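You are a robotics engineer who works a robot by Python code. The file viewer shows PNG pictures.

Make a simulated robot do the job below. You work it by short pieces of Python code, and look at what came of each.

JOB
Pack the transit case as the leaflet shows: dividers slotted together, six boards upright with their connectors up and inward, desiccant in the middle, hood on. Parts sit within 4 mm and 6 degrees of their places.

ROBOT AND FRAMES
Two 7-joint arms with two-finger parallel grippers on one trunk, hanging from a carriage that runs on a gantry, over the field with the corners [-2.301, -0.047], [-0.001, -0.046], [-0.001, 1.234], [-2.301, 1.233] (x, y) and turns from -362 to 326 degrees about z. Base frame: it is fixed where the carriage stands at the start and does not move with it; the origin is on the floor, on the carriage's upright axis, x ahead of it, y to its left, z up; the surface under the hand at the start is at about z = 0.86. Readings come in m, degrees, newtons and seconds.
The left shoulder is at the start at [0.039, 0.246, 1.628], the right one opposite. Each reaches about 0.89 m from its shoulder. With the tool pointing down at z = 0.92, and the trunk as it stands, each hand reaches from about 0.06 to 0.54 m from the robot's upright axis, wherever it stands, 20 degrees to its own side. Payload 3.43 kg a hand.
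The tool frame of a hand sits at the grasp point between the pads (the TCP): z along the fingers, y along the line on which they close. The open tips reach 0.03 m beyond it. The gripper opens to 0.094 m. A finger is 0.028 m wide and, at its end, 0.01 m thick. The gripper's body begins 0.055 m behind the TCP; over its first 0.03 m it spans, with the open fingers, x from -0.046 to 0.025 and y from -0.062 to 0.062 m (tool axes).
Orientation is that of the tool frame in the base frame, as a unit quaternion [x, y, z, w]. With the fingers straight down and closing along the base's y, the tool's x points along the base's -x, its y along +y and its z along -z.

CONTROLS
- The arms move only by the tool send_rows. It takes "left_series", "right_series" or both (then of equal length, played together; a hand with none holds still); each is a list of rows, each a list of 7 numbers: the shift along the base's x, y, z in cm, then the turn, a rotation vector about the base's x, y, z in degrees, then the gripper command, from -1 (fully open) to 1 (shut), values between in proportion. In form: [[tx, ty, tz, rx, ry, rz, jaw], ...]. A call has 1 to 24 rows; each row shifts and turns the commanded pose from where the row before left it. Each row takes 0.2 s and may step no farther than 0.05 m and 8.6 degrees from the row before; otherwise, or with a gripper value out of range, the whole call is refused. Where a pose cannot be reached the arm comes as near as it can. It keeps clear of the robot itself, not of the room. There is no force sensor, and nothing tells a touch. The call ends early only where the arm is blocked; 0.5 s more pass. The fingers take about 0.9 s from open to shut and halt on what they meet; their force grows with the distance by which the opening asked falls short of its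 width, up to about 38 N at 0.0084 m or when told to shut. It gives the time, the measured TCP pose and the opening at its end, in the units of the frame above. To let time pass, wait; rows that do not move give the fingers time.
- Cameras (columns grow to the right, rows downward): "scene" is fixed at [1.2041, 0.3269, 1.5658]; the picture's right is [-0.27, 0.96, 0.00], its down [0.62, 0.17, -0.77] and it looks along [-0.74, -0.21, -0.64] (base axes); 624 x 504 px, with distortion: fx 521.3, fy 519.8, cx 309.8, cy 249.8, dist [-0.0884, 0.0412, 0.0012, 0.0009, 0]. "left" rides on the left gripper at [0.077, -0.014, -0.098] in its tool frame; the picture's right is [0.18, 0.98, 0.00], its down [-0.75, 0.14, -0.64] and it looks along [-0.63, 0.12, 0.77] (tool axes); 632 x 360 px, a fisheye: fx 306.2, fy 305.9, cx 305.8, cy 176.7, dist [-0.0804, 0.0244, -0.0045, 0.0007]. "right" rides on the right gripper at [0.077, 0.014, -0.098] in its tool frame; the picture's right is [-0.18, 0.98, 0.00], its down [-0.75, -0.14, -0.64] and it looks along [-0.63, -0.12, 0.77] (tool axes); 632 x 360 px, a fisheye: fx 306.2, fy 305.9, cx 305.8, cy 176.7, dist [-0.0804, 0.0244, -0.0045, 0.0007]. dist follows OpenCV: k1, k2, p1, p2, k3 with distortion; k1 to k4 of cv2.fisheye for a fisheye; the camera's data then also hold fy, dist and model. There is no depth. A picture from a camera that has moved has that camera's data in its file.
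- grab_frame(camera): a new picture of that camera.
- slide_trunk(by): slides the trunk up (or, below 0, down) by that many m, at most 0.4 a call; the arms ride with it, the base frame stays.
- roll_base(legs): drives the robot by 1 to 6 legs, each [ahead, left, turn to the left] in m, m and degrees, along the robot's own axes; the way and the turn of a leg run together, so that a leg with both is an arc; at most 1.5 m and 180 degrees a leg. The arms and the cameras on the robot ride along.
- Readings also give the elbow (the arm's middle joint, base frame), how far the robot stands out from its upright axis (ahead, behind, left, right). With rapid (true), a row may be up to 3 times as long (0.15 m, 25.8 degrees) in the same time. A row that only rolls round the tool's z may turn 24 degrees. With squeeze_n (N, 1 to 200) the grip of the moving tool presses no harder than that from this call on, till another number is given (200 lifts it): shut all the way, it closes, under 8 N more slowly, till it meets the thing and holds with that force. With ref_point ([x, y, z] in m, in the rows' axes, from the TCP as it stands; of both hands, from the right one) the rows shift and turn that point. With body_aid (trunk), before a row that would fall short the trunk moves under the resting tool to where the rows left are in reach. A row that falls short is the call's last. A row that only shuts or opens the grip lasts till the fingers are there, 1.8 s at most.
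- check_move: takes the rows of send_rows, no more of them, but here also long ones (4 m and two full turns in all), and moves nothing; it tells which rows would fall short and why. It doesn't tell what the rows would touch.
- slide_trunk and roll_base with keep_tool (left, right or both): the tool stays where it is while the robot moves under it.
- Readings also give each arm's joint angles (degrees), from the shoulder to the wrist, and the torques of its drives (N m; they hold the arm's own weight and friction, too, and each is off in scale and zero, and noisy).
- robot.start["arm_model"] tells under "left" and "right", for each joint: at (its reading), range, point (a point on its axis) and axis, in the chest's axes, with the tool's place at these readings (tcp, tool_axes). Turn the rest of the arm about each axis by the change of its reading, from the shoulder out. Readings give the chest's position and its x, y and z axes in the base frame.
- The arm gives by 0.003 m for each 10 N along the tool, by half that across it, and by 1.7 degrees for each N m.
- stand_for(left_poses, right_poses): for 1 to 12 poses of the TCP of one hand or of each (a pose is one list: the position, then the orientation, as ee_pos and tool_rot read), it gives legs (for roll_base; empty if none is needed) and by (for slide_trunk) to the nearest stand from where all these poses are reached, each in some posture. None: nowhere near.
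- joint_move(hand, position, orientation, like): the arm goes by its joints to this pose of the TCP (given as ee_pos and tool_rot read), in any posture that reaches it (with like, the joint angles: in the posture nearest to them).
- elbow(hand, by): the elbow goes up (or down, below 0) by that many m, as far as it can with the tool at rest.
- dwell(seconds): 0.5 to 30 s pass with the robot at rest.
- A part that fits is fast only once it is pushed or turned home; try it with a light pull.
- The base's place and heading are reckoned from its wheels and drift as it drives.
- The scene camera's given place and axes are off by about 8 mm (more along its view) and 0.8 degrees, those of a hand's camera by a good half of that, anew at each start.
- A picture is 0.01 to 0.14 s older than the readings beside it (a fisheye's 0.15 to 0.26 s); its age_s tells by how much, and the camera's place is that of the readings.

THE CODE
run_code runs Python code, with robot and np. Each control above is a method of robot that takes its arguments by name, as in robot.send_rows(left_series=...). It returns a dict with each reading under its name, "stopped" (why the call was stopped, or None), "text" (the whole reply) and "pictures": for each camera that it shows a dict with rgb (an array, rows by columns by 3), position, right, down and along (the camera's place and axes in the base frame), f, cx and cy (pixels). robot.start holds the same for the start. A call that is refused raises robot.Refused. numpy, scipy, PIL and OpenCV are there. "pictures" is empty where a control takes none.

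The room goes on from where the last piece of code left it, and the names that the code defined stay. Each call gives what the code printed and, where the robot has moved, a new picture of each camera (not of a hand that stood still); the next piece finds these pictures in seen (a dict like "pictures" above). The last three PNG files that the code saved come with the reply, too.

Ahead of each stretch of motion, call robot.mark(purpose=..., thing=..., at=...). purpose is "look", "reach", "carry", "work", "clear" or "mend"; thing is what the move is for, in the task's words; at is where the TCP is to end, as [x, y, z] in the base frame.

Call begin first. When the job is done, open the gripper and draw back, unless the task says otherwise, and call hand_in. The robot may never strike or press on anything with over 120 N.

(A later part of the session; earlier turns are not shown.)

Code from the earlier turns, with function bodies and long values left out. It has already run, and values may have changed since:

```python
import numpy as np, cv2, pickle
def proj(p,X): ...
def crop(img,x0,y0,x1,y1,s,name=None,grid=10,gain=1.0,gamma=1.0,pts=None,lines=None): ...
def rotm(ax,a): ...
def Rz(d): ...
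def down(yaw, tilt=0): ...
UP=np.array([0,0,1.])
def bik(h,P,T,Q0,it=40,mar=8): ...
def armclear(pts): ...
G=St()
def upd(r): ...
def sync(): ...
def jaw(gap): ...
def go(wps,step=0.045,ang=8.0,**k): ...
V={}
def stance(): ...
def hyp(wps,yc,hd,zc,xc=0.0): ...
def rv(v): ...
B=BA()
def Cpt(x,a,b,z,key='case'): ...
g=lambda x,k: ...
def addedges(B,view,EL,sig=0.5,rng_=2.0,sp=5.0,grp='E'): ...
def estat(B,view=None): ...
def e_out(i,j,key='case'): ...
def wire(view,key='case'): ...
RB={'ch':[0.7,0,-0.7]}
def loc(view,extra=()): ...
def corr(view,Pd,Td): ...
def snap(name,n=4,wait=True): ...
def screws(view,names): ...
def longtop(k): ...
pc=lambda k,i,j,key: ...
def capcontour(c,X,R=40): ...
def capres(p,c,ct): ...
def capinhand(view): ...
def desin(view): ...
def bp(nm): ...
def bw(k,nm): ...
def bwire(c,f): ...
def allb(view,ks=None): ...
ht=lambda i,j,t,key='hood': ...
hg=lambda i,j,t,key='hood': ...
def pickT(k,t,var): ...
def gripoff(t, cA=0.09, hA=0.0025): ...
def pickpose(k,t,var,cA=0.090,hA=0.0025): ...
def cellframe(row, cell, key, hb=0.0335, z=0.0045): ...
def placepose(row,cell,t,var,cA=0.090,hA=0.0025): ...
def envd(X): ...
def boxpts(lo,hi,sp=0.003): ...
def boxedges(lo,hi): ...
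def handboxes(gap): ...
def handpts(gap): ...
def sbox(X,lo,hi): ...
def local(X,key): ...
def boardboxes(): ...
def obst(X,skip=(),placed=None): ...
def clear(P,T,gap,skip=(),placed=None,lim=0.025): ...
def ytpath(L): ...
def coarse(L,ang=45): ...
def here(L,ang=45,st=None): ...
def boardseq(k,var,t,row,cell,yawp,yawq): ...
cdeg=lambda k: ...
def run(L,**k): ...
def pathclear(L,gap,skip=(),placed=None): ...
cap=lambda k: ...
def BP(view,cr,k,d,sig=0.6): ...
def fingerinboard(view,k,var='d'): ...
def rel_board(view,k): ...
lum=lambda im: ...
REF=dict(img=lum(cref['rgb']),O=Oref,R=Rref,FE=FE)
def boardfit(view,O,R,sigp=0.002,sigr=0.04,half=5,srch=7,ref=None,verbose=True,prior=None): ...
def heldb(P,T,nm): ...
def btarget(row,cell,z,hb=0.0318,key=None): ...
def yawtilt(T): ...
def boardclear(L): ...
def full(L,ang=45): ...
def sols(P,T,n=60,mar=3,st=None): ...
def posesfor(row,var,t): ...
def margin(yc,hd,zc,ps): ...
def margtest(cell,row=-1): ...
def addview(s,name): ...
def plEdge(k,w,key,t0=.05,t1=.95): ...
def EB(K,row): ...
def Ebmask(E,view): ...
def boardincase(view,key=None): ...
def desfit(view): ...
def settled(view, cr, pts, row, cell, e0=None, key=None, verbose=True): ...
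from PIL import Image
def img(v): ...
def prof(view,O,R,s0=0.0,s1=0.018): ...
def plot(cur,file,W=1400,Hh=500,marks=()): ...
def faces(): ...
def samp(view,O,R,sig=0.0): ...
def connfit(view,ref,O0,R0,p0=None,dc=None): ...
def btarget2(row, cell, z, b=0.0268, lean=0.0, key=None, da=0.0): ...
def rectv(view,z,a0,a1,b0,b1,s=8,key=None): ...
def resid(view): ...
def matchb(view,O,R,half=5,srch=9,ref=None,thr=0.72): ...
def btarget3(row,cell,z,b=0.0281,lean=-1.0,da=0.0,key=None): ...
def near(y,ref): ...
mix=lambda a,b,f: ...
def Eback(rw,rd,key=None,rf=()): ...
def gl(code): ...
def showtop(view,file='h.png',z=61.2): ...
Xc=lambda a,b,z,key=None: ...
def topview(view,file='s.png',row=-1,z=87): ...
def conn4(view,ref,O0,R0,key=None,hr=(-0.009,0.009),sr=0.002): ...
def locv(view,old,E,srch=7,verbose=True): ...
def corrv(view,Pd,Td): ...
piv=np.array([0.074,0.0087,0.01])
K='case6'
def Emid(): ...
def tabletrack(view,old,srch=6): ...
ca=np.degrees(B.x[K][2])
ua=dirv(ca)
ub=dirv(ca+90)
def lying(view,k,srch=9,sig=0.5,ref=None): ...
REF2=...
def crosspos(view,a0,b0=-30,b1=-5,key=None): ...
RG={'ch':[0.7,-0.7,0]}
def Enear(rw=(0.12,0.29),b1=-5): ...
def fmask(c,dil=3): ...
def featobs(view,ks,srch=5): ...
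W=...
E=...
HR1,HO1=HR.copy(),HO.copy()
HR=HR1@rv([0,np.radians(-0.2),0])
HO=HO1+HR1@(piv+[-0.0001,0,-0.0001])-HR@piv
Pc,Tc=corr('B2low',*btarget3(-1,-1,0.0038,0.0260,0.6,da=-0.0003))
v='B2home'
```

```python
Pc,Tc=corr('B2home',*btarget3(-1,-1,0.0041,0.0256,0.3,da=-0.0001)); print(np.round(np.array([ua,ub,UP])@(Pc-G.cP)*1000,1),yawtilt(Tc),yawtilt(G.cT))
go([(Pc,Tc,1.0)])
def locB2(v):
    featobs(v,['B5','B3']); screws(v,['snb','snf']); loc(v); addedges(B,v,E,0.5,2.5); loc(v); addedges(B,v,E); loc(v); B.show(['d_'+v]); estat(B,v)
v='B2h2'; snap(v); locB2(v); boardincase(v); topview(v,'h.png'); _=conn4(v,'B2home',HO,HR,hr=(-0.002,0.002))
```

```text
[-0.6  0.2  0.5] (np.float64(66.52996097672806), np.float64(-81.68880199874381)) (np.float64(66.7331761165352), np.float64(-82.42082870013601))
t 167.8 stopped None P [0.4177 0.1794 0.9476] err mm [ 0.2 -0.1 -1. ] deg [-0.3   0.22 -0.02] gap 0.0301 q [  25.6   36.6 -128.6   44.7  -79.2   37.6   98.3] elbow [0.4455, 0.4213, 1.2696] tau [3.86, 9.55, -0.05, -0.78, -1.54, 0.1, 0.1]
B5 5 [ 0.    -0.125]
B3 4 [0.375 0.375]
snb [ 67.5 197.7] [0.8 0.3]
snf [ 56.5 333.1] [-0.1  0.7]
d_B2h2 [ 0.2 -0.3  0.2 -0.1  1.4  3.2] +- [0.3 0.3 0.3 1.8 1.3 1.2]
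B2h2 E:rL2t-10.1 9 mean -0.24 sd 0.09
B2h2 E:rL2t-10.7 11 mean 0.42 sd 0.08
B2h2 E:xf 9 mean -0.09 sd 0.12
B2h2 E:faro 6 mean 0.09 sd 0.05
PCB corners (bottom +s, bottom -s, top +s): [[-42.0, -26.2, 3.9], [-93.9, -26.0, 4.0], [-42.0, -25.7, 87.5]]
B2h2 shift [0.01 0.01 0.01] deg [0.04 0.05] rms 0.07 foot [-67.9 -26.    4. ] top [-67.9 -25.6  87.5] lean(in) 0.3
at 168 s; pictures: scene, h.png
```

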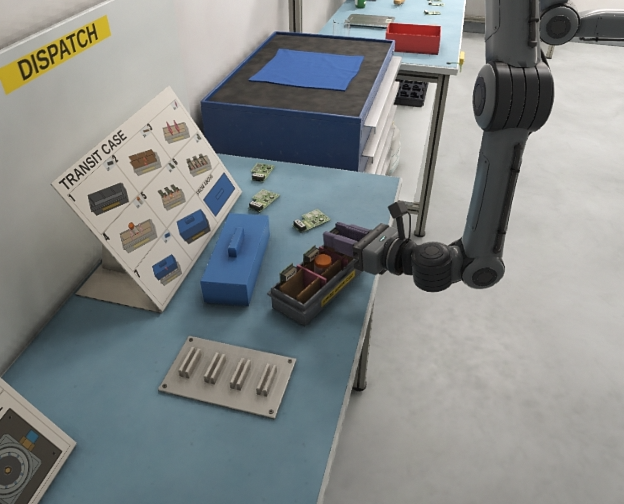

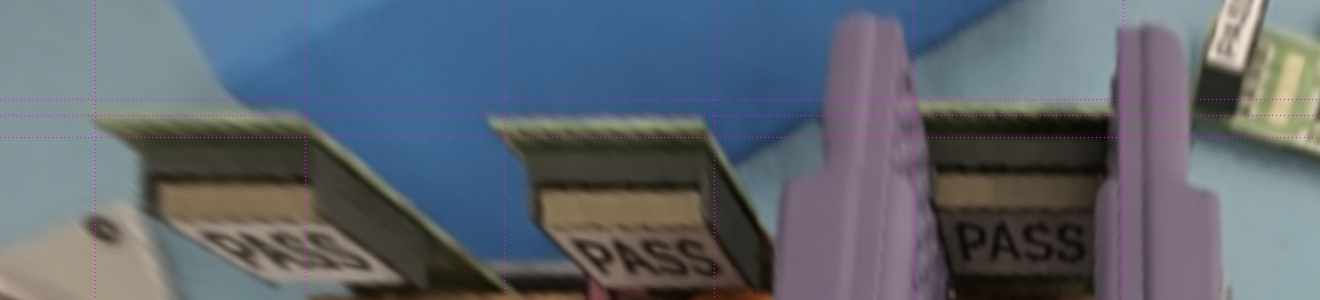

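```python
robot.mark(purpose='clear',thing='board (near cell of the back row)',at=[float(v) for v in G.cP+UP*0.035])
go([(G.cP,G.cT,jaw(0.042))])
v='B2rel'; snap(v); locB2(v); topview(v,'h.png'); _=conn4(v,'B2h2',HO,HR)
```

```text
t 169.2 stopped None P [0.4168 0.1798 0.9476] err mm [-0.7  0.3 -1. ] deg [-0.01 -0.36 -0.11] gap 0.0422 q [  25.6   36.8 -128.2   44.9  -79.    37.2   99. ] elbow [0.4484, 0.4194, 1.2739] tau [2.77, 10.23, -0.67, -0.5, -2.26, 0.1, -0.01]
B5 3 [-0.25 -0.25]
B3 4 [0.25  0.375]
snb [ 67.6 197.5] [0.9 0. ]
snf [ 56.9 333.1] [0.5 0.4]
d_B2rel [ 0.3  0.5  1.  -0.   2.3  3.3] +- [0.3 0.3 0.3 1.9 1.3 1.2]
B2rel E:rL1t-10.1 3 mean -0.56 sd 0.20
B2rel E:rL2t-10.1 14 mean -0.02 sd 0.12
B2rel E:rL2t-10.7 11 mean 0.38 sd 0.09
B2rel E:xf 9 mean -0.07 sd 0.13
B2rel E:faro 6 mean 0.12 sd 0.07
B2rel shift [0.85 0.42 1.44] deg [ 0.61 -1.81] rms 0.32 foot [-67.7 -26.2   4.3] top [-68.1 -23.4  87.8] lean(in) 1.9
at 170 s; pictures: scene, right, h.png
```

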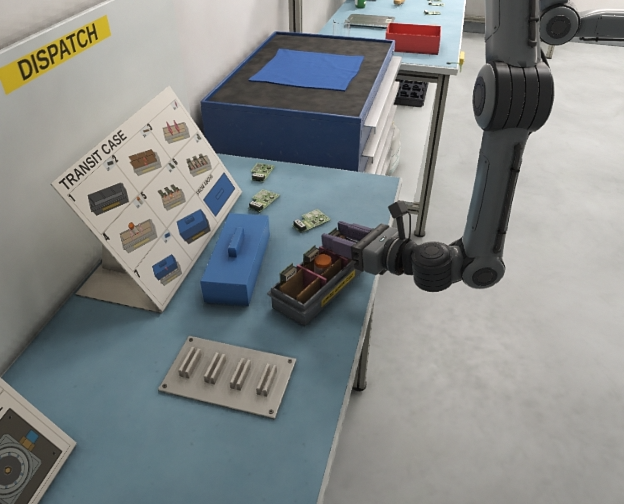

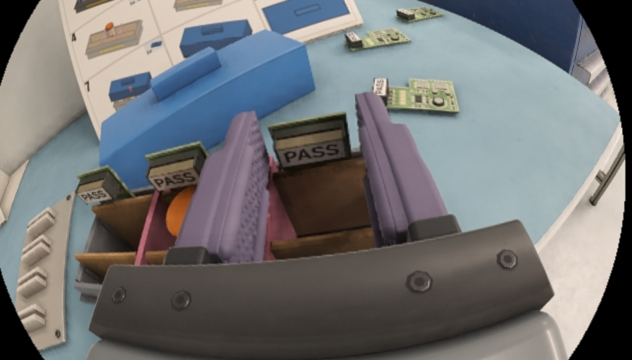

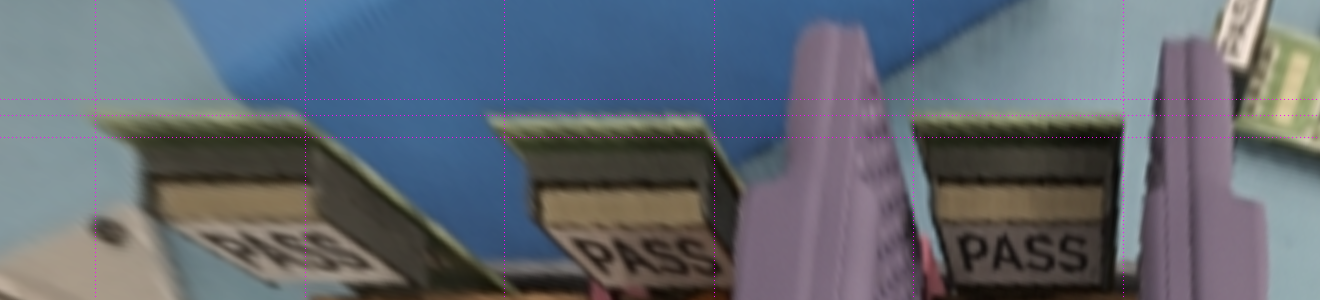

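```python
G.placed.append((-1,-1)); G.hold=None
G.pl={(-1,1):(0.0255,0.5,-0.0002),(-1,0):(0.0261,2.0,0.0013),(-1,-1):(0.0262,1.9,0.0001)}
def standing(row,cell,b,lean,da,z=0.0037):
    O,R=cellframe(row,cell,K,b+0.0035,z); O=O+ua*(da+cell*0.0002); R1=R@rotm((0,1,0),-np.radians(lean)); pv=np.array([0,0,0.0035]); return O+R@pv-R1@pv,R1
obst0=obst
def obst(X,skip=(),placed=None):
    D=obst0(X,skip,[])
    for (row,cell),p in G.pl.items():
        O,R=standing(row,cell,*p); D['p%d%d'%(row,cell)]=np.minimum.reduce([sbox((X-O)@R,*b_) for b_ in boardboxes()])
    return D
def place2(row,cell,t,cA,hA,b=0.0259,lean=0.3,z=0.0038):
    O,R=standing(row,cell,b,lean,0,z); return O+R@gripoff(t,cA,hA),R@down(180,t)
print(handboxes(0.03))
for k,cell,t,cA,hA in (('B5',1,30,0.0913,0.0013),('B5',1,32,0.0903,0.0013),('B3',0,32,0.0903,0.0013),('B1',-1,32,0.0903,0.0013)):
    Pk,Tk=pickpose(k,t,'d',cA,hA); yk=near(cdeg(k)+180,150); Pq,Tq=place2(1,cell,t,cA+0.0014,hA+0.0005); yq,tq_=yawtilt(Tq); yq=near(yq,247)
    print(k,t,round(yk,1),'pick:',pathclear([(Pk+UP*0.04,yk,t),(Pk,yk,t)],0.044),'| place:',pathclear([(Pq+UP*0.04,yq,tq_),(Pq,yq,tq_)],0.03),'| open:',pathclear([(Pq+UP*0.001,yq,tq_),(Pq,yq,tq_)],0.042))
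```

```text
{'tip-1': ((-0.0138, -0.025500000000000002, 0.009), (0.0138, -0.015, 0.03)), 'fing-1': ((-0.0145, -0.032, -0.066), (0.0145, -0.013999999999999999, 0.009)), 'tip1': ((-0.0138, 0.015, 0.009), (0.0138, 0.025500000000000002, 0.03)), 'fing1': ((-0.0145, 0.013999999999999999, -0.066), (0.0145, 0.032, 0.009)), 'rail': ((-0.025, -0.049, -0.076), (0.025, 0.049, -0.055)), 'motor': ((-0.046, -0.016, -0.092), (-0.02, 0.016, -0.055)), 'body': ((-0.028, -0.05, -0.102), (0.028, 0.05, -0.076))}
B5 30 140.3 pick: tip/table:1 tip/B5:4 cam/hood:8 rai/hood:14 fin/B5:15 fin/hood:17 fin/table:19 | place: fin/p-11:3 fin/p-10:3 tip/p-11:9 tip/case:10 tip/p-10:11 fin/des:17 tip/des:20 fin/case:20 | open: fin/p-10:3 fin/p-11:3 tip/p-10:8 tip/p-11:9 tip/case:10 fin/des:14 tip/des:14 fin/case:20
B5 32 140.3 pick: tip/table:1 tip/B5:4 cam/hood:7 rai/hood:12 fin/B5:15 fin/hood:16 fin/table:18 | place: fin/p-11:3 fin/p-10:3 tip/p-11:8 tip/case:9 tip/p-10:11 fin/des:17 tip/des:20 fin/case:20 | open: fin/p-10:3 fin/p-11:3 tip/p-10:7 tip/p-11:8 tip/case:9 fin/des:14 tip/des:14 fin/case:20
B3 32 164.3 pick: tip/table:1 tip/B3:4 fin/B3:15 rai/hood:17 fin/table:18 tip/leaflet:18 fin/leaflet:18 | place: tip/des:2 fin/p-10:3 fin/p-1-1:4 tip/p-10:7 tip/case:9 tip/p-1-1:12 fin/des:12 fin/case:20 | open: fin/p-10:3 tip/des:3 fin/p-1-1:3 tip/p-10:7 tip/p-1-1:8 tip/case:9 fin/des:12 fin/case:20
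B1 32 179.2 pick: tip/table:1 tip/B1:4 rai/leaflet:8 bod/leaflet:15 fin/B1:15 fin/leaflet:18 fin/B3:18 fin/table:18 tip/B3:18 | place: fin/p-1-1:3 tip/p-1-1:7 tip/case:12 | open: fin/p-1-1:3 tip/p-1-1:7 tip/case:12
at 170 s; pictures: none, as the robot has not moved
```

```python
def seqF(k,cell,t,cA,hA):
    Pk,Tk=pickpose(k,t,'d',cA,hA); yk=near(cdeg(k)+180,150); Pq,Tq=place2(1,cell,t,cA+0.0014,hA+0.0005); yq,tq_=yawtilt(Tq); yq=near(yq,247)
    return [(Pk+UP*0.05,yk,t),(Pk,yk,t),(Pk+UP*0.04,yk,t),(np.r_[mix(Pk,Pq,0.4)[:2],1.04],mix(yk,yq,0.5),mix(t,tq_,0.5)),(Pq+UP*0.085,yq,tq_),(Pq,yq,tq_),(Pq+UP*0.04,yq,tq_)]
S5,S3,S1=seqF('B5',1,30,0.0913,0.0013),seqF('B3',0,32,0.0903,0.0013),seqF('B1',-1,32,0.0903,0.0013)
hx=B.x['hood']; hy=np.degrees(hx[2]); Hp0=np.r_[hx[:2],g(B.x,'zT')+0.090]; Hp1=np.r_[B.x[K][:2],g(B.x,'zT')+0.131]
SH=[(Hp0+UP*0.05,hy+180,0),(Hp0,hy+180,0),(Hp0+UP*0.105,hy+180,0),(Hp1+UP*0.06,ca+180,0),(Hp1,ca+180,0),(Hp1+UP*0.08,ca+180,0)]
y0,t0=yawtilt(G.cT); S0=[(G.cP,y0,t0),(G.cP+UP*0.04,y0,t0)]
print(stance())
print('now B5',here(S0+S5))
```

```text
(array([-0.0054,  0.3893,  1.5402]), np.float64(74.81724344908616))
now B5 12 rows: 10 [(1 is at the shoulder) 0.061 33.0]
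at 170 s; pictures: scene
```

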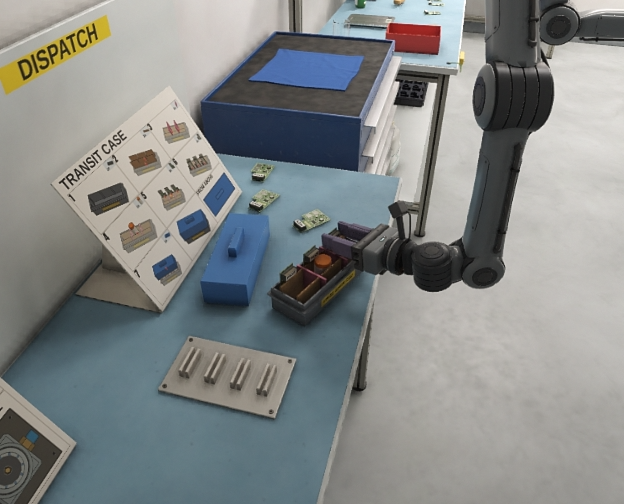

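```python
c0,h0=stance()
def chain(st,seqs,ang=60):
    dl=np.array([0,st[0]-c0[1],st[2]-c0[2]]); A=[(G.cP+dl,y0,t0),(G.cP+dl+UP*0.05,y0,t0)]
    L=A+sum(seqs,[]); w=coarse(L,ang)
    return len(w),hyp(w[:24],st[0],st[1],st[2],c0[0])
for st in ((0.1715,h0,1.575),(0.1715,h0,1.54),(0.21,h0,1.575),(0.21,h0,1.54),(0.14,h0,1.575),(0.25,h0,1.56)):
    print(np.round(st,3),chain(st,[S5,S3[:-1]]),chain(st,[S5[:2],S1,SH]))
```

```text
[ 0.172 74.817  1.575] (22, 'ok') (19, 'ok')
[ 0.172 74.817  1.54 ] (22, 'ok') (19, 'ok')
[ 0.21  74.817  1.575] (22, 'ok') (19, 'ok')
[ 0.21  74.817  1.54 ] (22, 'ok') (19, 'ok')
[ 0.14  74.817  1.575] (22, 'ok') (19, 'ok')
[ 0.25  74.817  1.56 ] (22, 'ok') (19, 'ok')
at 170 s; pictures: scene
```

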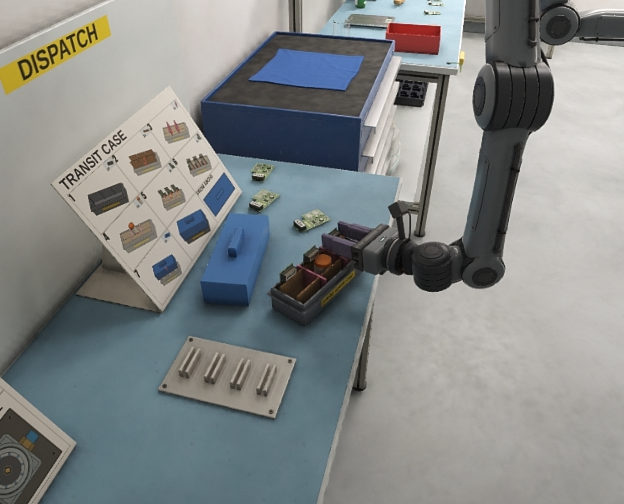

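```python
print(robot.start['arm_model']['right']['range'])
ps={'p5':S5[1],'p3':S3[1],'p1':S1[1],'q+':S5[5],'q+^':S5[4],'q-':S1[5],'q-^':S1[4],'h0':SH[1],'h1':SH[4],'h1^':SH[3]}
ps={k_:(w[0],down(w[1],w[2])) for k_,w in ps.items()}
for yc in (0.14,0.18,0.22,0.26):
    print(yc,margin(yc,h0,1.54,ps))
for yc in (0.18,0.22):
  for k_ in ('q+','q-'):
    Q,El=sols(*ps[k_],n=80,mar=5,st=(np.array([c0[0],yc,1.54]),h0)); 
    print(yc,k_,len(Q))
    for i in np.linspace(0,len(Q)-1,6).astype(int):
        _,e,pts=bik('right',(Rz(h0).T@(ps[k_][0]-[c0[0],yc,1.54]))[None],(Rz(h0).T@ps[k_][1])[None],Q[i][None],it=5,mar=5)
        print('   ',np.round(Q[i]),np.round(El[i],2),'clear',np.round(armclear(pts@Rz(h0).T+[c0[0],yc,1.54]),3))
```

```text
[[-66.0, 170.0], [-23.0, 147.0], [-147.0, 147.0], [2.0, 144.0], [-84.0, 84.0], [-115.0, 115.0], [-172.0, 172.0]]
0.14 {'p5': 30, 'p3': 30, 'p1': 30, 'q+': 20, 'q+^': 10, 'q-': 20, 'q-^': 10, 'h0': 30, 'h1': 20, 'h1^': 10}
0.18 {'p5': 30, 'p3': 30, 'p1': 30, 'q+': 10, 'q+^': 0, 'q-': 10, 'q-^': 10, 'h0': 30, 'h1': 20, 'h1^': 10}
0.22 {'p5': 20, 'p3': 30, 'p1': 30, 'q+': 10, 'q+^': 0, 'q-': 10, 'q-^': 0, 'h0': 20, 'h1': 20, 'h1^': 10}
0.26 {'p5': 30, 'p3': 30, 'p1': 30, 'q+': 10, 'q+^': 0, 'q-': 10, 'q-^': 0, 'h0': 30, 'h1': 20, 'h1^': 10}
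0.18 q+ 71
    [-31.  58. -76.  70.  79.  -1. -98.] [ 0.48 -0.01  1.36] clear [0.084]
    [-34.  58. -71.  71.  77.   1. -99.] [ 0.48 -0.02  1.36] clear [0.085]
    [ -60.   18.   22.   84.   -5.   32. -153.] [ 0.29 -0.13  1.36] clear [0.118]
    [ -55.    9.   35.   82.  -26.   30. -167.] [ 0.25 -0.11  1.33] clear [0.118]
    [-33.  -4.  72.  74. -68.  10. 166.] [ 0.2  -0.02  1.25] clear [0.095]
    [-24.  -5.  87.  70. -79.  -1. 159.] [0.21 0.02 1.23] clear [0.083]
0.18 q- 22
    [ -29.   54.  -78.   89.   79.   -7. -121.] [ 0.46 -0.01  1.34] clear [0.131]
    [ -29.   54.  -78.   89.   79.   -7. -121.] [ 0.46 -0.01  1.34] clear [0.131]
    [ -37.   52.  -64.   90.   73.   -2. -124.] [ 0.45 -0.04  1.35] clear [0.136]
    [ -44.   49.  -54.   91.   67.    2. -127.] [ 0.44 -0.06  1.35] clear [0.14]
    [ -53.   43.  -36.   94.   56.    9. -133.] [ 0.4  -0.09  1.37] clear [0.143]
    [ -60.   34.  -20.   96.   41.   15. -140.] [ 0.36 -0.12  1.37] clear [0.143]
0.22 q+ 68
    [-39.  54. -66.  64.  79.   5. -96.] [0.46 0.   1.36] clear [0.088]
    [ -48.   52.  -49.   68.   71.   14. -102.] [ 0.44 -0.02  1.37] clear [0.095]
    [ -58.   12.   34.   79.  -23.   36. -165.] [ 0.26 -0.08  1.34] clear [0.118]
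    [ -57.   11.   36.   78.  -26.   36. -167.] [ 0.25 -0.08  1.34] clear [0.118]
    [-40.   0.  67.  70. -65.  19. 167.] [ 0.22 -0.01  1.27] clear [0.106]
    [ 127.  131.  142.   70.   65.   19. -106.] [ 0.43 -0.04  1.38] clear [0.1]
0.22 q- 23
    [ -36.   52.  -72.   85.   79.   -1. -120.] [0.45 0.   1.35] clear [0.136]
    [ -37.   52.  -71.   85.   79.   -1. -120.] [0.45 0.   1.35] clear [0.136]
    [ -37.   51.  -70.   85.   78.   -1. -120.] [0.45 0.   1.35] clear [0.137]
    [ -40.   51.  -66.   86.   76.    1. -121.] [ 0.44 -0.01  1.35] clear [0.138]
    [ -55.   44.  -40.   89.   61.   12. -128.] [ 0.4  -0.05  1.37] clear [0.143]
    [ 126.  136.  139.   89.   61.   12. -128.] [ 0.4  -0.05  1.37] clear [0.143]
at 170 s; pictures: none, as the robot has not moved
```

```python
r=robot.check_move(right_series=[[0,0,0,0,0,0,0]]); print(r['text'])
print({k_:v_ for k_,v_ in robot.start.items() if k_ not in ('pictures','arm_model','text')})
for yc,zc in ((0.15,1.54),(0.15,1.575),(0.17,1.575),(0.17,1.60),(0.13,1.54)): print(yc,zc,margin(yc,h0,zc,ps))
```

```text
every row is in reach
{'stopped': None, 't': 0.0, 'left_ee_pos': [0.4594, 0.3637, 1.1447], 'left_tool_rot': [-0.001, 1.0, 0.0, 0.001], 'left_finger_gap': 0.0941, 'left_joint angles': [7.1, 3.3, 12.4, 93.1, 9.1, -100.9, -21.7], 'left_joint torques': [11.54, 2.67, 0.6, 8.44, 0.0, -0.13, -0.09], 'left_elbow': [0.1113, 0.2722, 1.2976], 'right_ee_pos': [0.5512, -0.1387, 1.2189], 'right_tool_rot': [0.0, 1.0, 0.0, -0.001], 'right_finger_gap': 0.0939, 'right_joint angles': [24.0, -6.0, -8.1, 82.4, -7.2, -107.1, 16.8], 'right_joint torques': [17.19, -2.37, 0.38, 7.31, -0.13, -0.01, -0.01], 'right_elbow': [0.202, -0.2073, 1.3319], 'trunk travel left (down, up)': [-0.781, 0.0], 'robot x, y, heading': [-0.0009, -0.0003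, 0.1], 'stands out': [0.601, 0.094, 0.425, 0.309], 'chest position': [-0.001, -0.0001, 1.6275], 'chest axes': [[1.0, 0.0, 0.0], [0.0, 1.0, 0.0], [0.0, 0.0, 1.0]]}
0.15 1.54 {'p5': 30, 'p3': 30, 'p1': 30, 'q+': 20, 'q+^': 0, 'q-': 20, 'q-^': 10, 'h0': 30, 'h1': 20, 'h1^': 10}
0.15 1.575 {'p5': 30, 'p3': 30, 'p1': 30, 'q+': 20, 'q+^': 10, 'q-': 20, 'q-^': 10, 'h0': 30, 'h1': 30, 'h1^': 20}
0.17 1.575 {'p5': 30, 'p3': 30, 'p1': 30, 'q+': 20, 'q+^': 10, 'q-': 20, 'q-^': 10, 'h0': 30, 'h1': 30, 'h1^': 20}
0.17 1.6 {'p5': 30, 'p3': 30, 'p1': 30, 'q+': 20, 'q+^': 10, 'q-': 20, 'q-^': 10, 'h0': 30, 'h1': 30, 'h1^': 20}
0.13 1.54 {'p5': 30, 'p3': 30, 'p1': 30, 'q+': 20, 'q+^': 10, 'q-': 20, 'q-^': 10, 'h0': 30, 'h1': 20, 'h1^': 10}
at 170 s; pictures: scene
```

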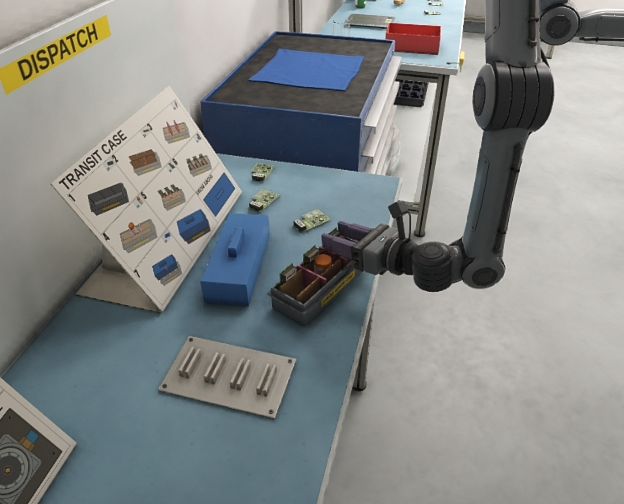

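```python
dy=0.1715-c0[1]; Pk5,_=pickpose('B5',30,'d',0.0913,0.0013); y5=near(cdeg('B5')+180,150)
Pa=G.cP+UP*0.035; Pb=Pk5+UP*0.10-np.array([0,dy,0])
LA=[(G.cP,y0,t0),(Pa,y0,t0)]; LB=[(Pa,y0,t0),(mix(Pa,Pb,0.25)+UP*0.025,mix(y0,y5,0.15),mix(t0,30,0.15),jaw(0.045)),(Pb,y5,30,jaw(0.045))]; LC=[(Pb,y5,30),(Pb+[0,dy,0],y5,30),(Pk5+UP*0.04,y5,30)]
print(pathclear(LA,0.042),'|',pathclear(LB,0.045),'|',pathclear(LC,0.045),len(ytpath(LB)))
print(hyp(coarse(LB,30),c0[1],h0,1.575,c0[0]))
legs=[[dy*np.sin(np.radians(h0)),dy*np.cos(np.radians(h0)),0]]; print(legs); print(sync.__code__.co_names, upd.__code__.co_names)
```

```text
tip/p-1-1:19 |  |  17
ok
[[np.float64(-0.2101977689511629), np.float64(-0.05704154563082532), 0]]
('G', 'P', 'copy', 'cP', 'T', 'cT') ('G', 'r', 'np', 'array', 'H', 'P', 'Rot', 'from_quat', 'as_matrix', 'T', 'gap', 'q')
at 170 s; pictures: scene
```

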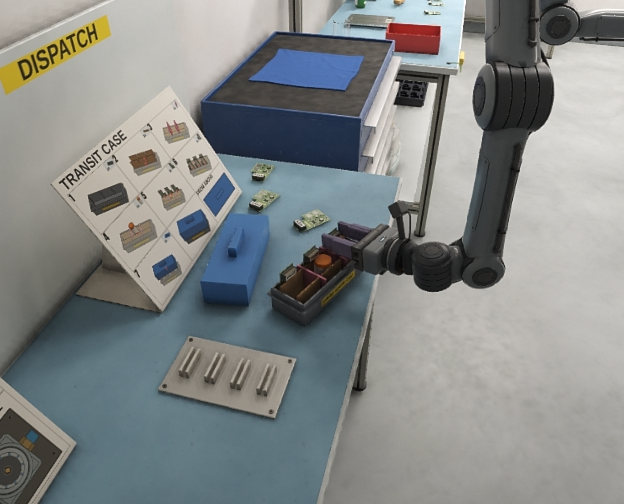

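```python
robot.mark(purpose='clear',thing='board (near cell of the back row)',at=[float(v) for v in Pa])
r=robot.slide_trunk(by=0.035); upd(r); sync(); print(r['stopped'],G.P)
robot.mark(purpose='reach',thing='board',at=[float(v) for v in Pk5])
LB[0]=(G.cP.copy(),*yawtilt(G.cT)); r=run(LB)
assert not G.r['stopped']
r=robot.roll_base(legs=[[float(legs[0][0]),float(legs[0][1]),0]]); upd(r); sync(); print(r['stopped'],G.P,stance())
assert not r['stopped'] and np.linalg.norm(G.P-(Pb+[0,dy,0]))<0.015
J=jaw(0.045); run([(G.cP.copy(),*(lambda a:(near(a[0],y5),a[1]))(yawtilt(G.cT))),(Pk5+UP*0.04,y5,30,J,0.03)])
snap('B5pre'); lying('B5pre','B5'); fingerinboard('B5pre','B5')
crop(img('B5pre'),220,30,420,200,5,'h.png',lines=allb('B5pre',['B5']))
```

```text
None [0.4161 0.1805 0.9815]
t 174.6 stopped None P [0.317  0.2635 0.9937] err mm [-0.6  0.3  0.1] deg [-0.01  0.14  0.61] gap 0.045 q [   6.2   74.9 -122.8  104.5   38.2    1.1   16.2] elbow [0.5511, 0.2748, 1.4592] tau [-5.04, 13.37, -3.06, 2.95, 0.04, 0.57, 0.01]
None [0.3183 0.0468 0.9928] (array([-0.0027,  0.175 ,  1.5737]), np.float64(74.72829844082932))
t 177.5 stopped None P [0.3183 0.0454 0.9327] err mm [ 0.7  0.  -0.9] deg [ 0.01  0.08 -0.16] gap 0.045 q [   3.    65.4 -119.8   91.1   39.2    2.1   22.7] elbow [0.5274, 0.0636, 1.4093] tau [-4.95, 13.87, -3.24, 2.62, 0.15, 0.43, -0.08]
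B5pre n 10 rms 0.26 B5 [238.3  98.8] -39.5 d [-0.  -0.   0.1  0.2  0.4  0. ]
A [93.6  9.5 41. ] B [70.   9.6 54.7] closing axis [-0.0037 -1.     -0.0002] tip face over PCB end 42.8
at 178 s; pictures: scene, right, left, h.png
```

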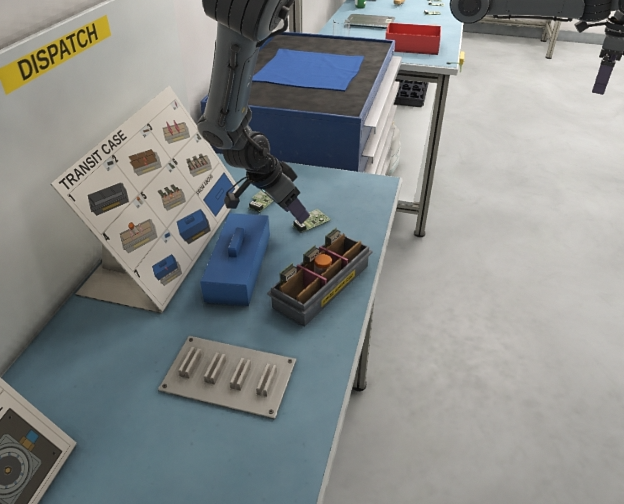

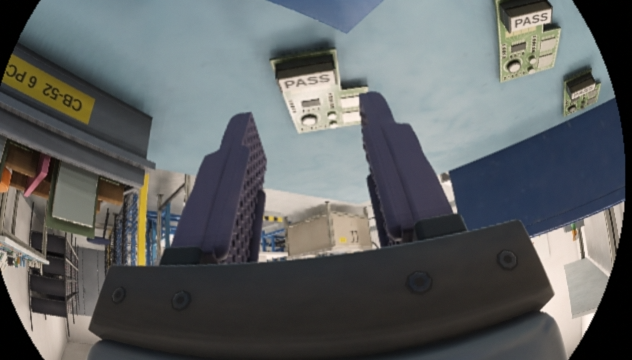

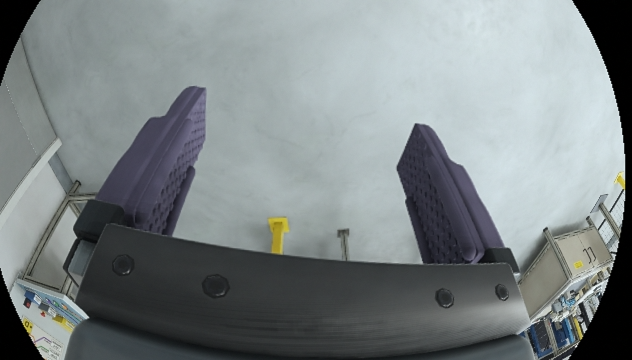

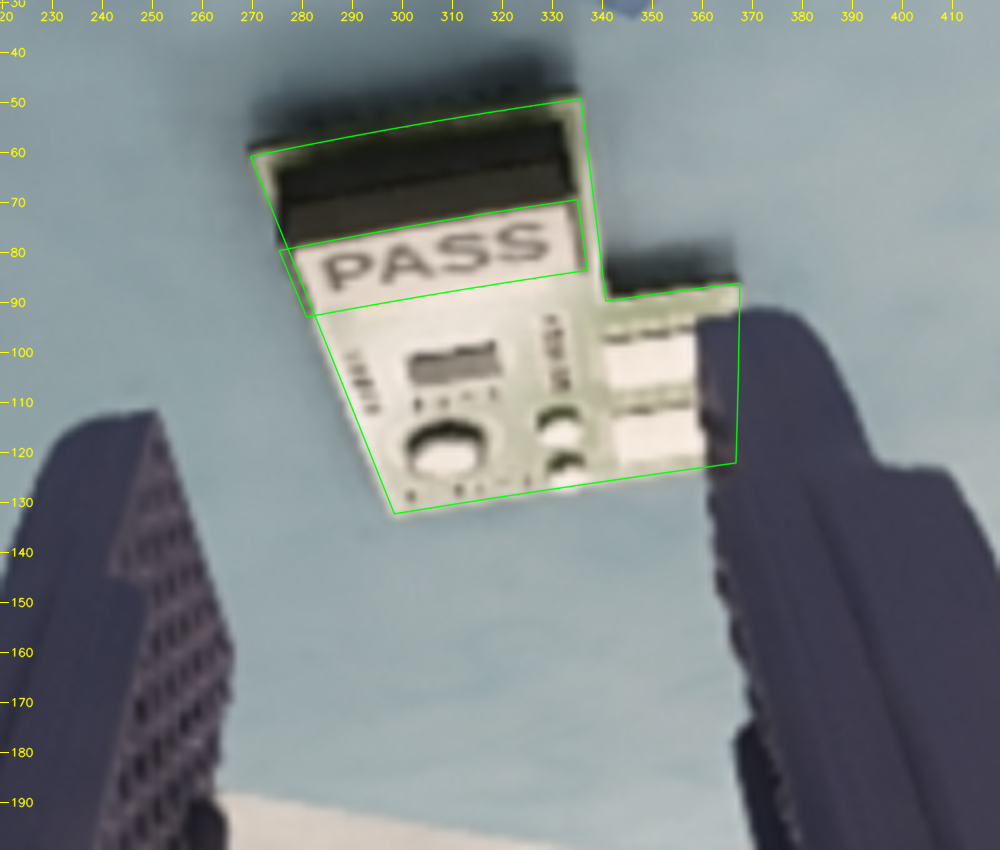

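```python
Pk,Tk=pickpose('B5',30,'d',0.0910,0.0014); Pc,Tc=corr('B5pre',Pk,Tk); print(np.round((Pc-G.cP)*1000,1),pathclear([(Pk+UP*0.01,*yawtilt(Tk)),(Pk,*yawtilt(Tk))],0.045))
go([(Pc+UP*0.02,Tc,J,0.03),(Pc+UP*0.006,Tc,J,0.03),(Pc+UP*0.0003,Tc,J)])
snap('B5at'); lying('B5at','B5'); fingerinboard('B5at','B5')
crop(img('B5at'),220,60,420,220,5,'h.png',lines=allb('B5at',['B5']))
Image.fromarray((255*(cv2.resize(img('B5pre')[60:260,0:170],None,fx=6,fy=6,interpolation=cv2.INTER_CUBIC)[::-1,::-1]/255.)**0.7).astype(np.uint8)).save('s.png')
```

```text
[ -2.5   1.  -39.6] tip/table:1 tip/B5:5 cam/hood:8 rai/hood:14 fin/B5:15 fin/hood:18 fin/table:19
t 179.6 stopped None P [0.3168 0.0478 0.8938] err mm [ 1.7  1.4 -0.4] deg [ 0.1   0.12 -0.27] gap 0.045 q [   1.    59.4 -117.5   82.    38.7    3.4   26.4] elbow [0.5079, 0.0637, 1.3769] tau [-5.53, 13.36, -2.46, 2.27, 0.2, 0.37, -0.01]
B5at n 4 rms 0.14 B5 [240.3  97.7] -39.96 d [ 0.  -0.   0.1  0.1  0.2  0. ]
A [88.3 10.5  1.4] B [64.8 10.4 15.1] closing axis [ 0.0031 -1.     -0.0005] tip face over PCB end 0.2
at 180 s; pictures: scene, right, h.png, s.png
```

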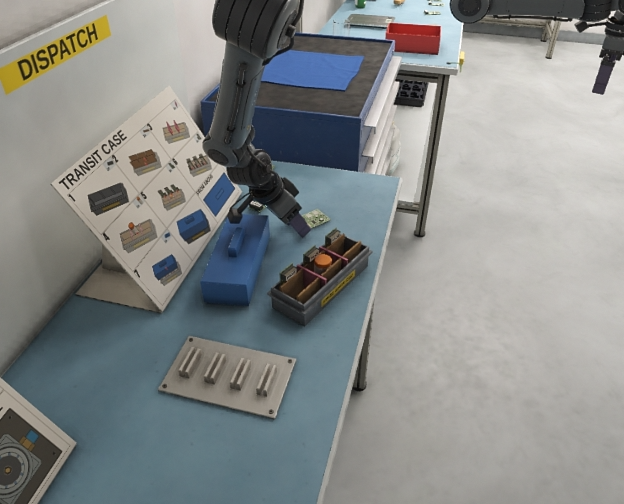

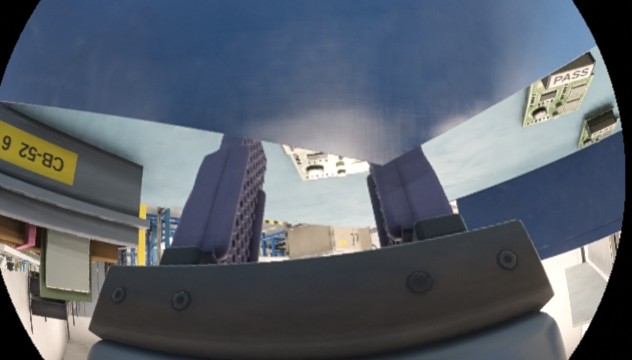

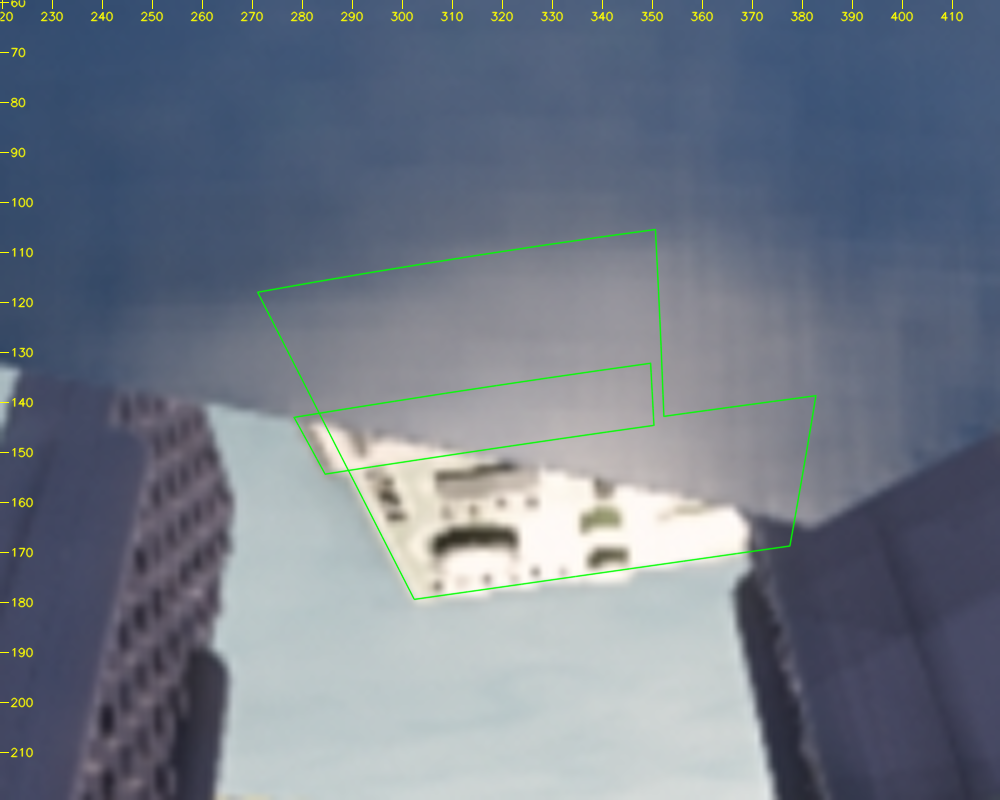

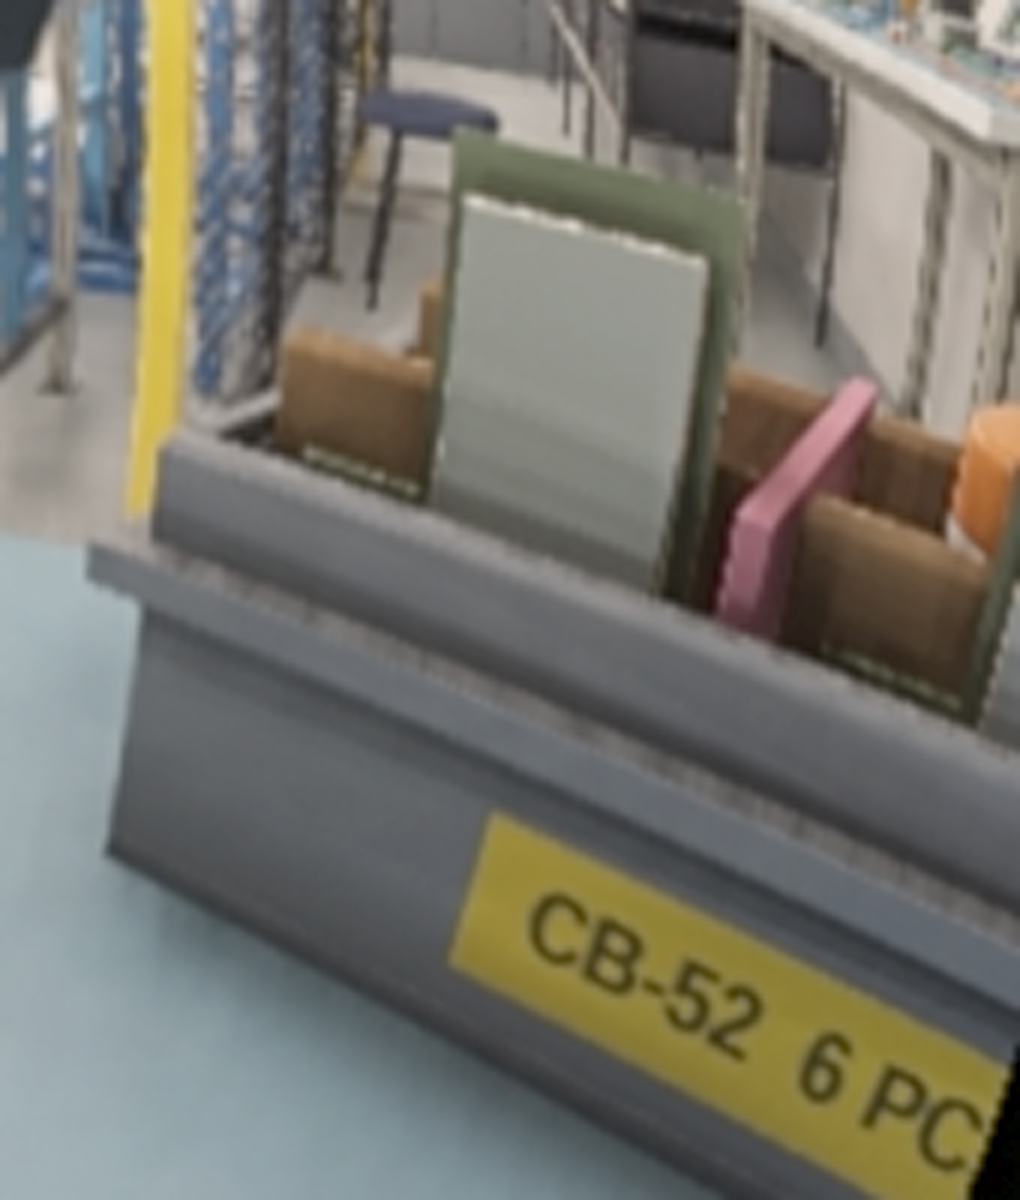

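```python
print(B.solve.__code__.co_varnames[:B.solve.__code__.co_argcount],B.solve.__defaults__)
for v in ('B5pre','B5at'): print(v,np.round(V[v]['P']*1000,1),np.round((V[v]['P']-V[v]['cP'])*1000,1))
def featobs(view,ks,srch=5,sig=1.5,ref=None,half=4):
    for k in ks:
        ob=matchb(view,*rel_board(view,k),srch=srch,half=half,thr=0.7,ref=ref or REF2)
        B.obs[:]=[o for o in B.obs if not(o[0]==view and str(o[5]).startswith('FE'+k))]
        if len(ob)<3: print(k,'few',len(ob)); continue
        md=np.median([o[3] for o in ob],0); ob=[o for o in ob if np.linalg.norm(o[3]-md)<1.5]; print(view,k,len(ob),md)
        for i,(F,uv,mx,_) in enumerate(ob): B.obs.append((view,'p',(lambda x,F=F,k=k:Cpt(x,F[0],F[1],F[2],k)),np.array(uv),sig,'FE%s_%d'%(k,i)))
for v in ('B5pre','B5at'): featobs(v,['B3'],sig=0.5,ref=REF,half=5,srch=7)
oo=[o for o in B.obs if o[0] in ('B5pre','B5at')]
B.solve(['d_B5pre','d_B5at','B5','B3'],oo); B.show(['d_B5pre','d_B5at','B5','B3'])
fingerinboard('B5at','B5')
for v in ('B5pre','B5at'): print(v,np.round(np.array([r[1] for r in resid(v)]).T,1))
```

```text
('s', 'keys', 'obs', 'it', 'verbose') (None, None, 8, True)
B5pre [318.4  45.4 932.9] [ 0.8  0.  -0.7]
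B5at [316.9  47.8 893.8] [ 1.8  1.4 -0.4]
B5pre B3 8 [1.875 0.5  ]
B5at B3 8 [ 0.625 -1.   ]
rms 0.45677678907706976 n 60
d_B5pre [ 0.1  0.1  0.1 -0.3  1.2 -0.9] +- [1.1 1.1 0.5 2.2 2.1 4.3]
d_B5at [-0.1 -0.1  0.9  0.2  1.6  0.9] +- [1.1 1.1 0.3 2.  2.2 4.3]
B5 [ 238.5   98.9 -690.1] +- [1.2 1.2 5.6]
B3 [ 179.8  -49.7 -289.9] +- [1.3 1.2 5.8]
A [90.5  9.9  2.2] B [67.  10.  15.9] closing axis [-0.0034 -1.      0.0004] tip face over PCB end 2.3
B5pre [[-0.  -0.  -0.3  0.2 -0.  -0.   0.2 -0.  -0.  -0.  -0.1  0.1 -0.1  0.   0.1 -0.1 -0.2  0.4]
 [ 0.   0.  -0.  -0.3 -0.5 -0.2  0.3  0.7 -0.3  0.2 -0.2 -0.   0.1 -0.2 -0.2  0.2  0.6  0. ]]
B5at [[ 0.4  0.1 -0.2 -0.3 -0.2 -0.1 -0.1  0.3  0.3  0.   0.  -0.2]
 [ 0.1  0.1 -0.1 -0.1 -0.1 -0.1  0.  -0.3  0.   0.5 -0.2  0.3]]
at 180 s; pictures: none, as the robot has not moved
```

```python
O0,R0=rel_board('B5at','B5')
Pc=G.cP-UP*0.0006
go([(Pc,G.cT,J),(Pc,G.cT,1.0)],squeeze_n=22)
print(G.gap); assert 0.0285<G.gap<0.0315
Pq,Tq=place2(1,1,30,0.092,0.002)
robot.mark(purpose='carry',thing='board',at=[float(v) for v in Pq])
go([(Pc+UP*0.012,G.cT,1.0),(Pc+UP*0.035,G.cT,1.0)])
snap('B5up'); HO,HR=boardfit('B5up',O0+R0@[-0.0014,0.0012,0],R0); print('A in board',np.round(HR.T@(np.array([0.0136,0,0.0296])-HO)*1000,1),G.gap)
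crop(img('B5up'),220,60,420,220,5,'h.png')
```

```text
t 181.6 stopped None P [0.3152 0.047  0.8947] err mm [0.1 0.6 1.1] deg [ 0.2   0.08 -0.29] gap 0.0336 q [   0.8   59.2 -117.4   81.7   38.7    3.4   26.5] elbow [0.5093, 0.0633, 1.3759] tau [-5.29, 12.72, -2.12, 2.06, 0.35, 0.47, -0.02]
0.0336
Traceback (most recent call last):
  File "code155", line 4, in <module>
    print(G.gap); assert 0.0285<G.gap<0.0315
                         ^^^^^^^^^^^^^^^^^^^
AssertionError
at 182 s; pictures: scene, right
```

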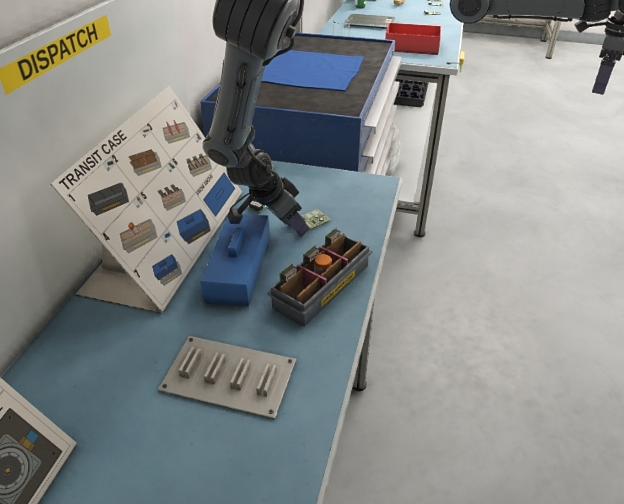

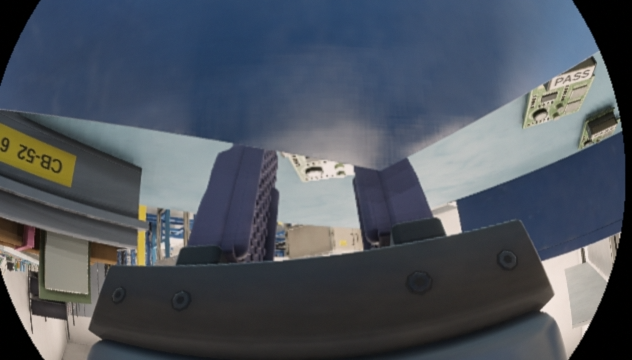

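```python
snap('B5g1',wait=False); print(np.round(V['B5g1']['P']*1000,1),V['B5g1']['gap'])
featobs('B5g1',['B3'],sig=0.5,ref=REF,half=5,srch=7); ob=matchb('B5g1',*rel_board('B5g1','B5')); print([(np.round(o[0]*1000),o[3]) for o in ob])
# hood corner and edges are close to the camera: very sensitive to the hand's motion
def hoodE(): return [('hA',ht(-1,1),ht(1,1),{**RB,'t0':0.02,'t1':0.3}),('hB',ht(-1,1),ht(-1,-1),{**RB,'t0':0.25,'t1':0.6})]
ims=[]
for v in ('B5at','B5g1'):
    c=B.cam(v); ln=[proj(c,np.linspace(ht(-1,1)(B.x),ht(1,1)(B.x),200)[:70]),proj(c,np.linspace(ht(-1,1)(B.x),ht(-1,-1)(B.x),60)[:40])]+allb(v,['B5'])
    ims.append(crop(img(v),200,110,440,200,5,'h.png',lines=ln)); ims[-1]=np.array(Image.open('h.png'))
Image.fromarray(np.vstack(ims)).save('h.png')
```

```text
[315.2  47.  894.7] 0.0336
B5g1 B3 9 [0.375 1.375]
[(array([21., 15.,  7.]), array([1., 1.])), (array([38., 23.,  4.]), array([0.75, 1.75])), (array([21., -1.,  6.]), array([1., 1.])), (array([ 9., -1.,  6.]), array([1., 1.])), (array([ 4., 23.,  4.]), array([-9.,  8.]))]
Traceback (most recent call last):
  File "code156", line 7, in <module>
    c=B.cam(v); ln=[proj(c,np.linspace(ht(-1,1)(B.x),ht(1,1)(B.x),200)[:70]),proj(c,np.linspace(ht(-1,1)(B.x),ht(-1,-1)(B.x),60)[:40])]+allb(v,['B5'])
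                                       ~~^^^^^^
TypeError: <lambda>() missing 1 required positional argument: 't'
at 182 s; pictures: none, as the robot has not moved
```

```python
B.add('B5b',B.x['B5'].copy(),(0.002,0.002,0.02))
for i,(F,uv,mx,dd) in enumerate(ob):
    if np.abs(dd).max()<3: B.obs.append(('B5g1','p',(lambda x,F=F:Cpt(x,F[0],F[1],F[2],'B5b')),np.array(uv),0.5,'FEB5b_%d'%i))
oo=[o for o in B.obs if o[0] in ('B5pre','B5at','B5g1')]
B.solve(['d_B5pre','d_B5at','d_B5g1','B5','B5b','B3'],oo); B.show(['d_B5pre','d_B5at','d_B5g1','B5','B5b'])
fingerinboard('B5at','B5'); fingerinboard('B5g1','B5'); fingerinboard('B5g1','B5b')
ims=[cv2.resize(img(v)[110:210,200:440],None,fx=5,fy=5,interpolation=cv2.INTER_CUBIC) for v in ('B5at','B5g1')]
Image.fromarray(np.vstack(ims)).save('h.png')
Image.fromarray(np.hstack([cv2.resize(V[v]['scene']['rgb'][190:250,270:345],None,fx=9,fy=9,interpolation=cv2.INTER_CUBIC) for v in ('B5at','B5g1')])).save('s.png')
```

```text
rms 0.507907447002185 n 86
d_B5pre [ 0.1 -0.   0.2 -0.5  1.1 -2.3] +- [0.9 0.9 0.5 2.1 2.1 4. ]
d_B5at [-0.2 -0.2  1.   0.   1.5 -0.4] +- [0.9 0.9 0.3 2.  2.2 4. ]
d_B5g1 [ 0.6  0.1 -0.4 -0.4  1.2  1.7] +- [1.  0.9 0.4 2.3 2.1 4.2]
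B5 [ 238.4   99.  -691.4] +- [1.  1.  5.4]
B5b [ 237.6   99.1 -678. ] +- [ 1.1  1.1 12.8]
A [90.6  9.9  2.3] B [67.1 10.  15.9] closing axis [-0.0033 -1.      0.0004] tip face over PCB end 2.4
A [89.9  9.4  1.2] B [66.4  9.4 14.9] closing axis [-0.0008 -1.     -0.0003] tip face over PCB end 0.9
A [90.7  8.5  1.2] B [67.2  8.9 14.9] closing axis [-0.0142 -0.9999 -0.0003] tip face over PCB end 1.4
at 182 s; pictures: h.png, s.png
```

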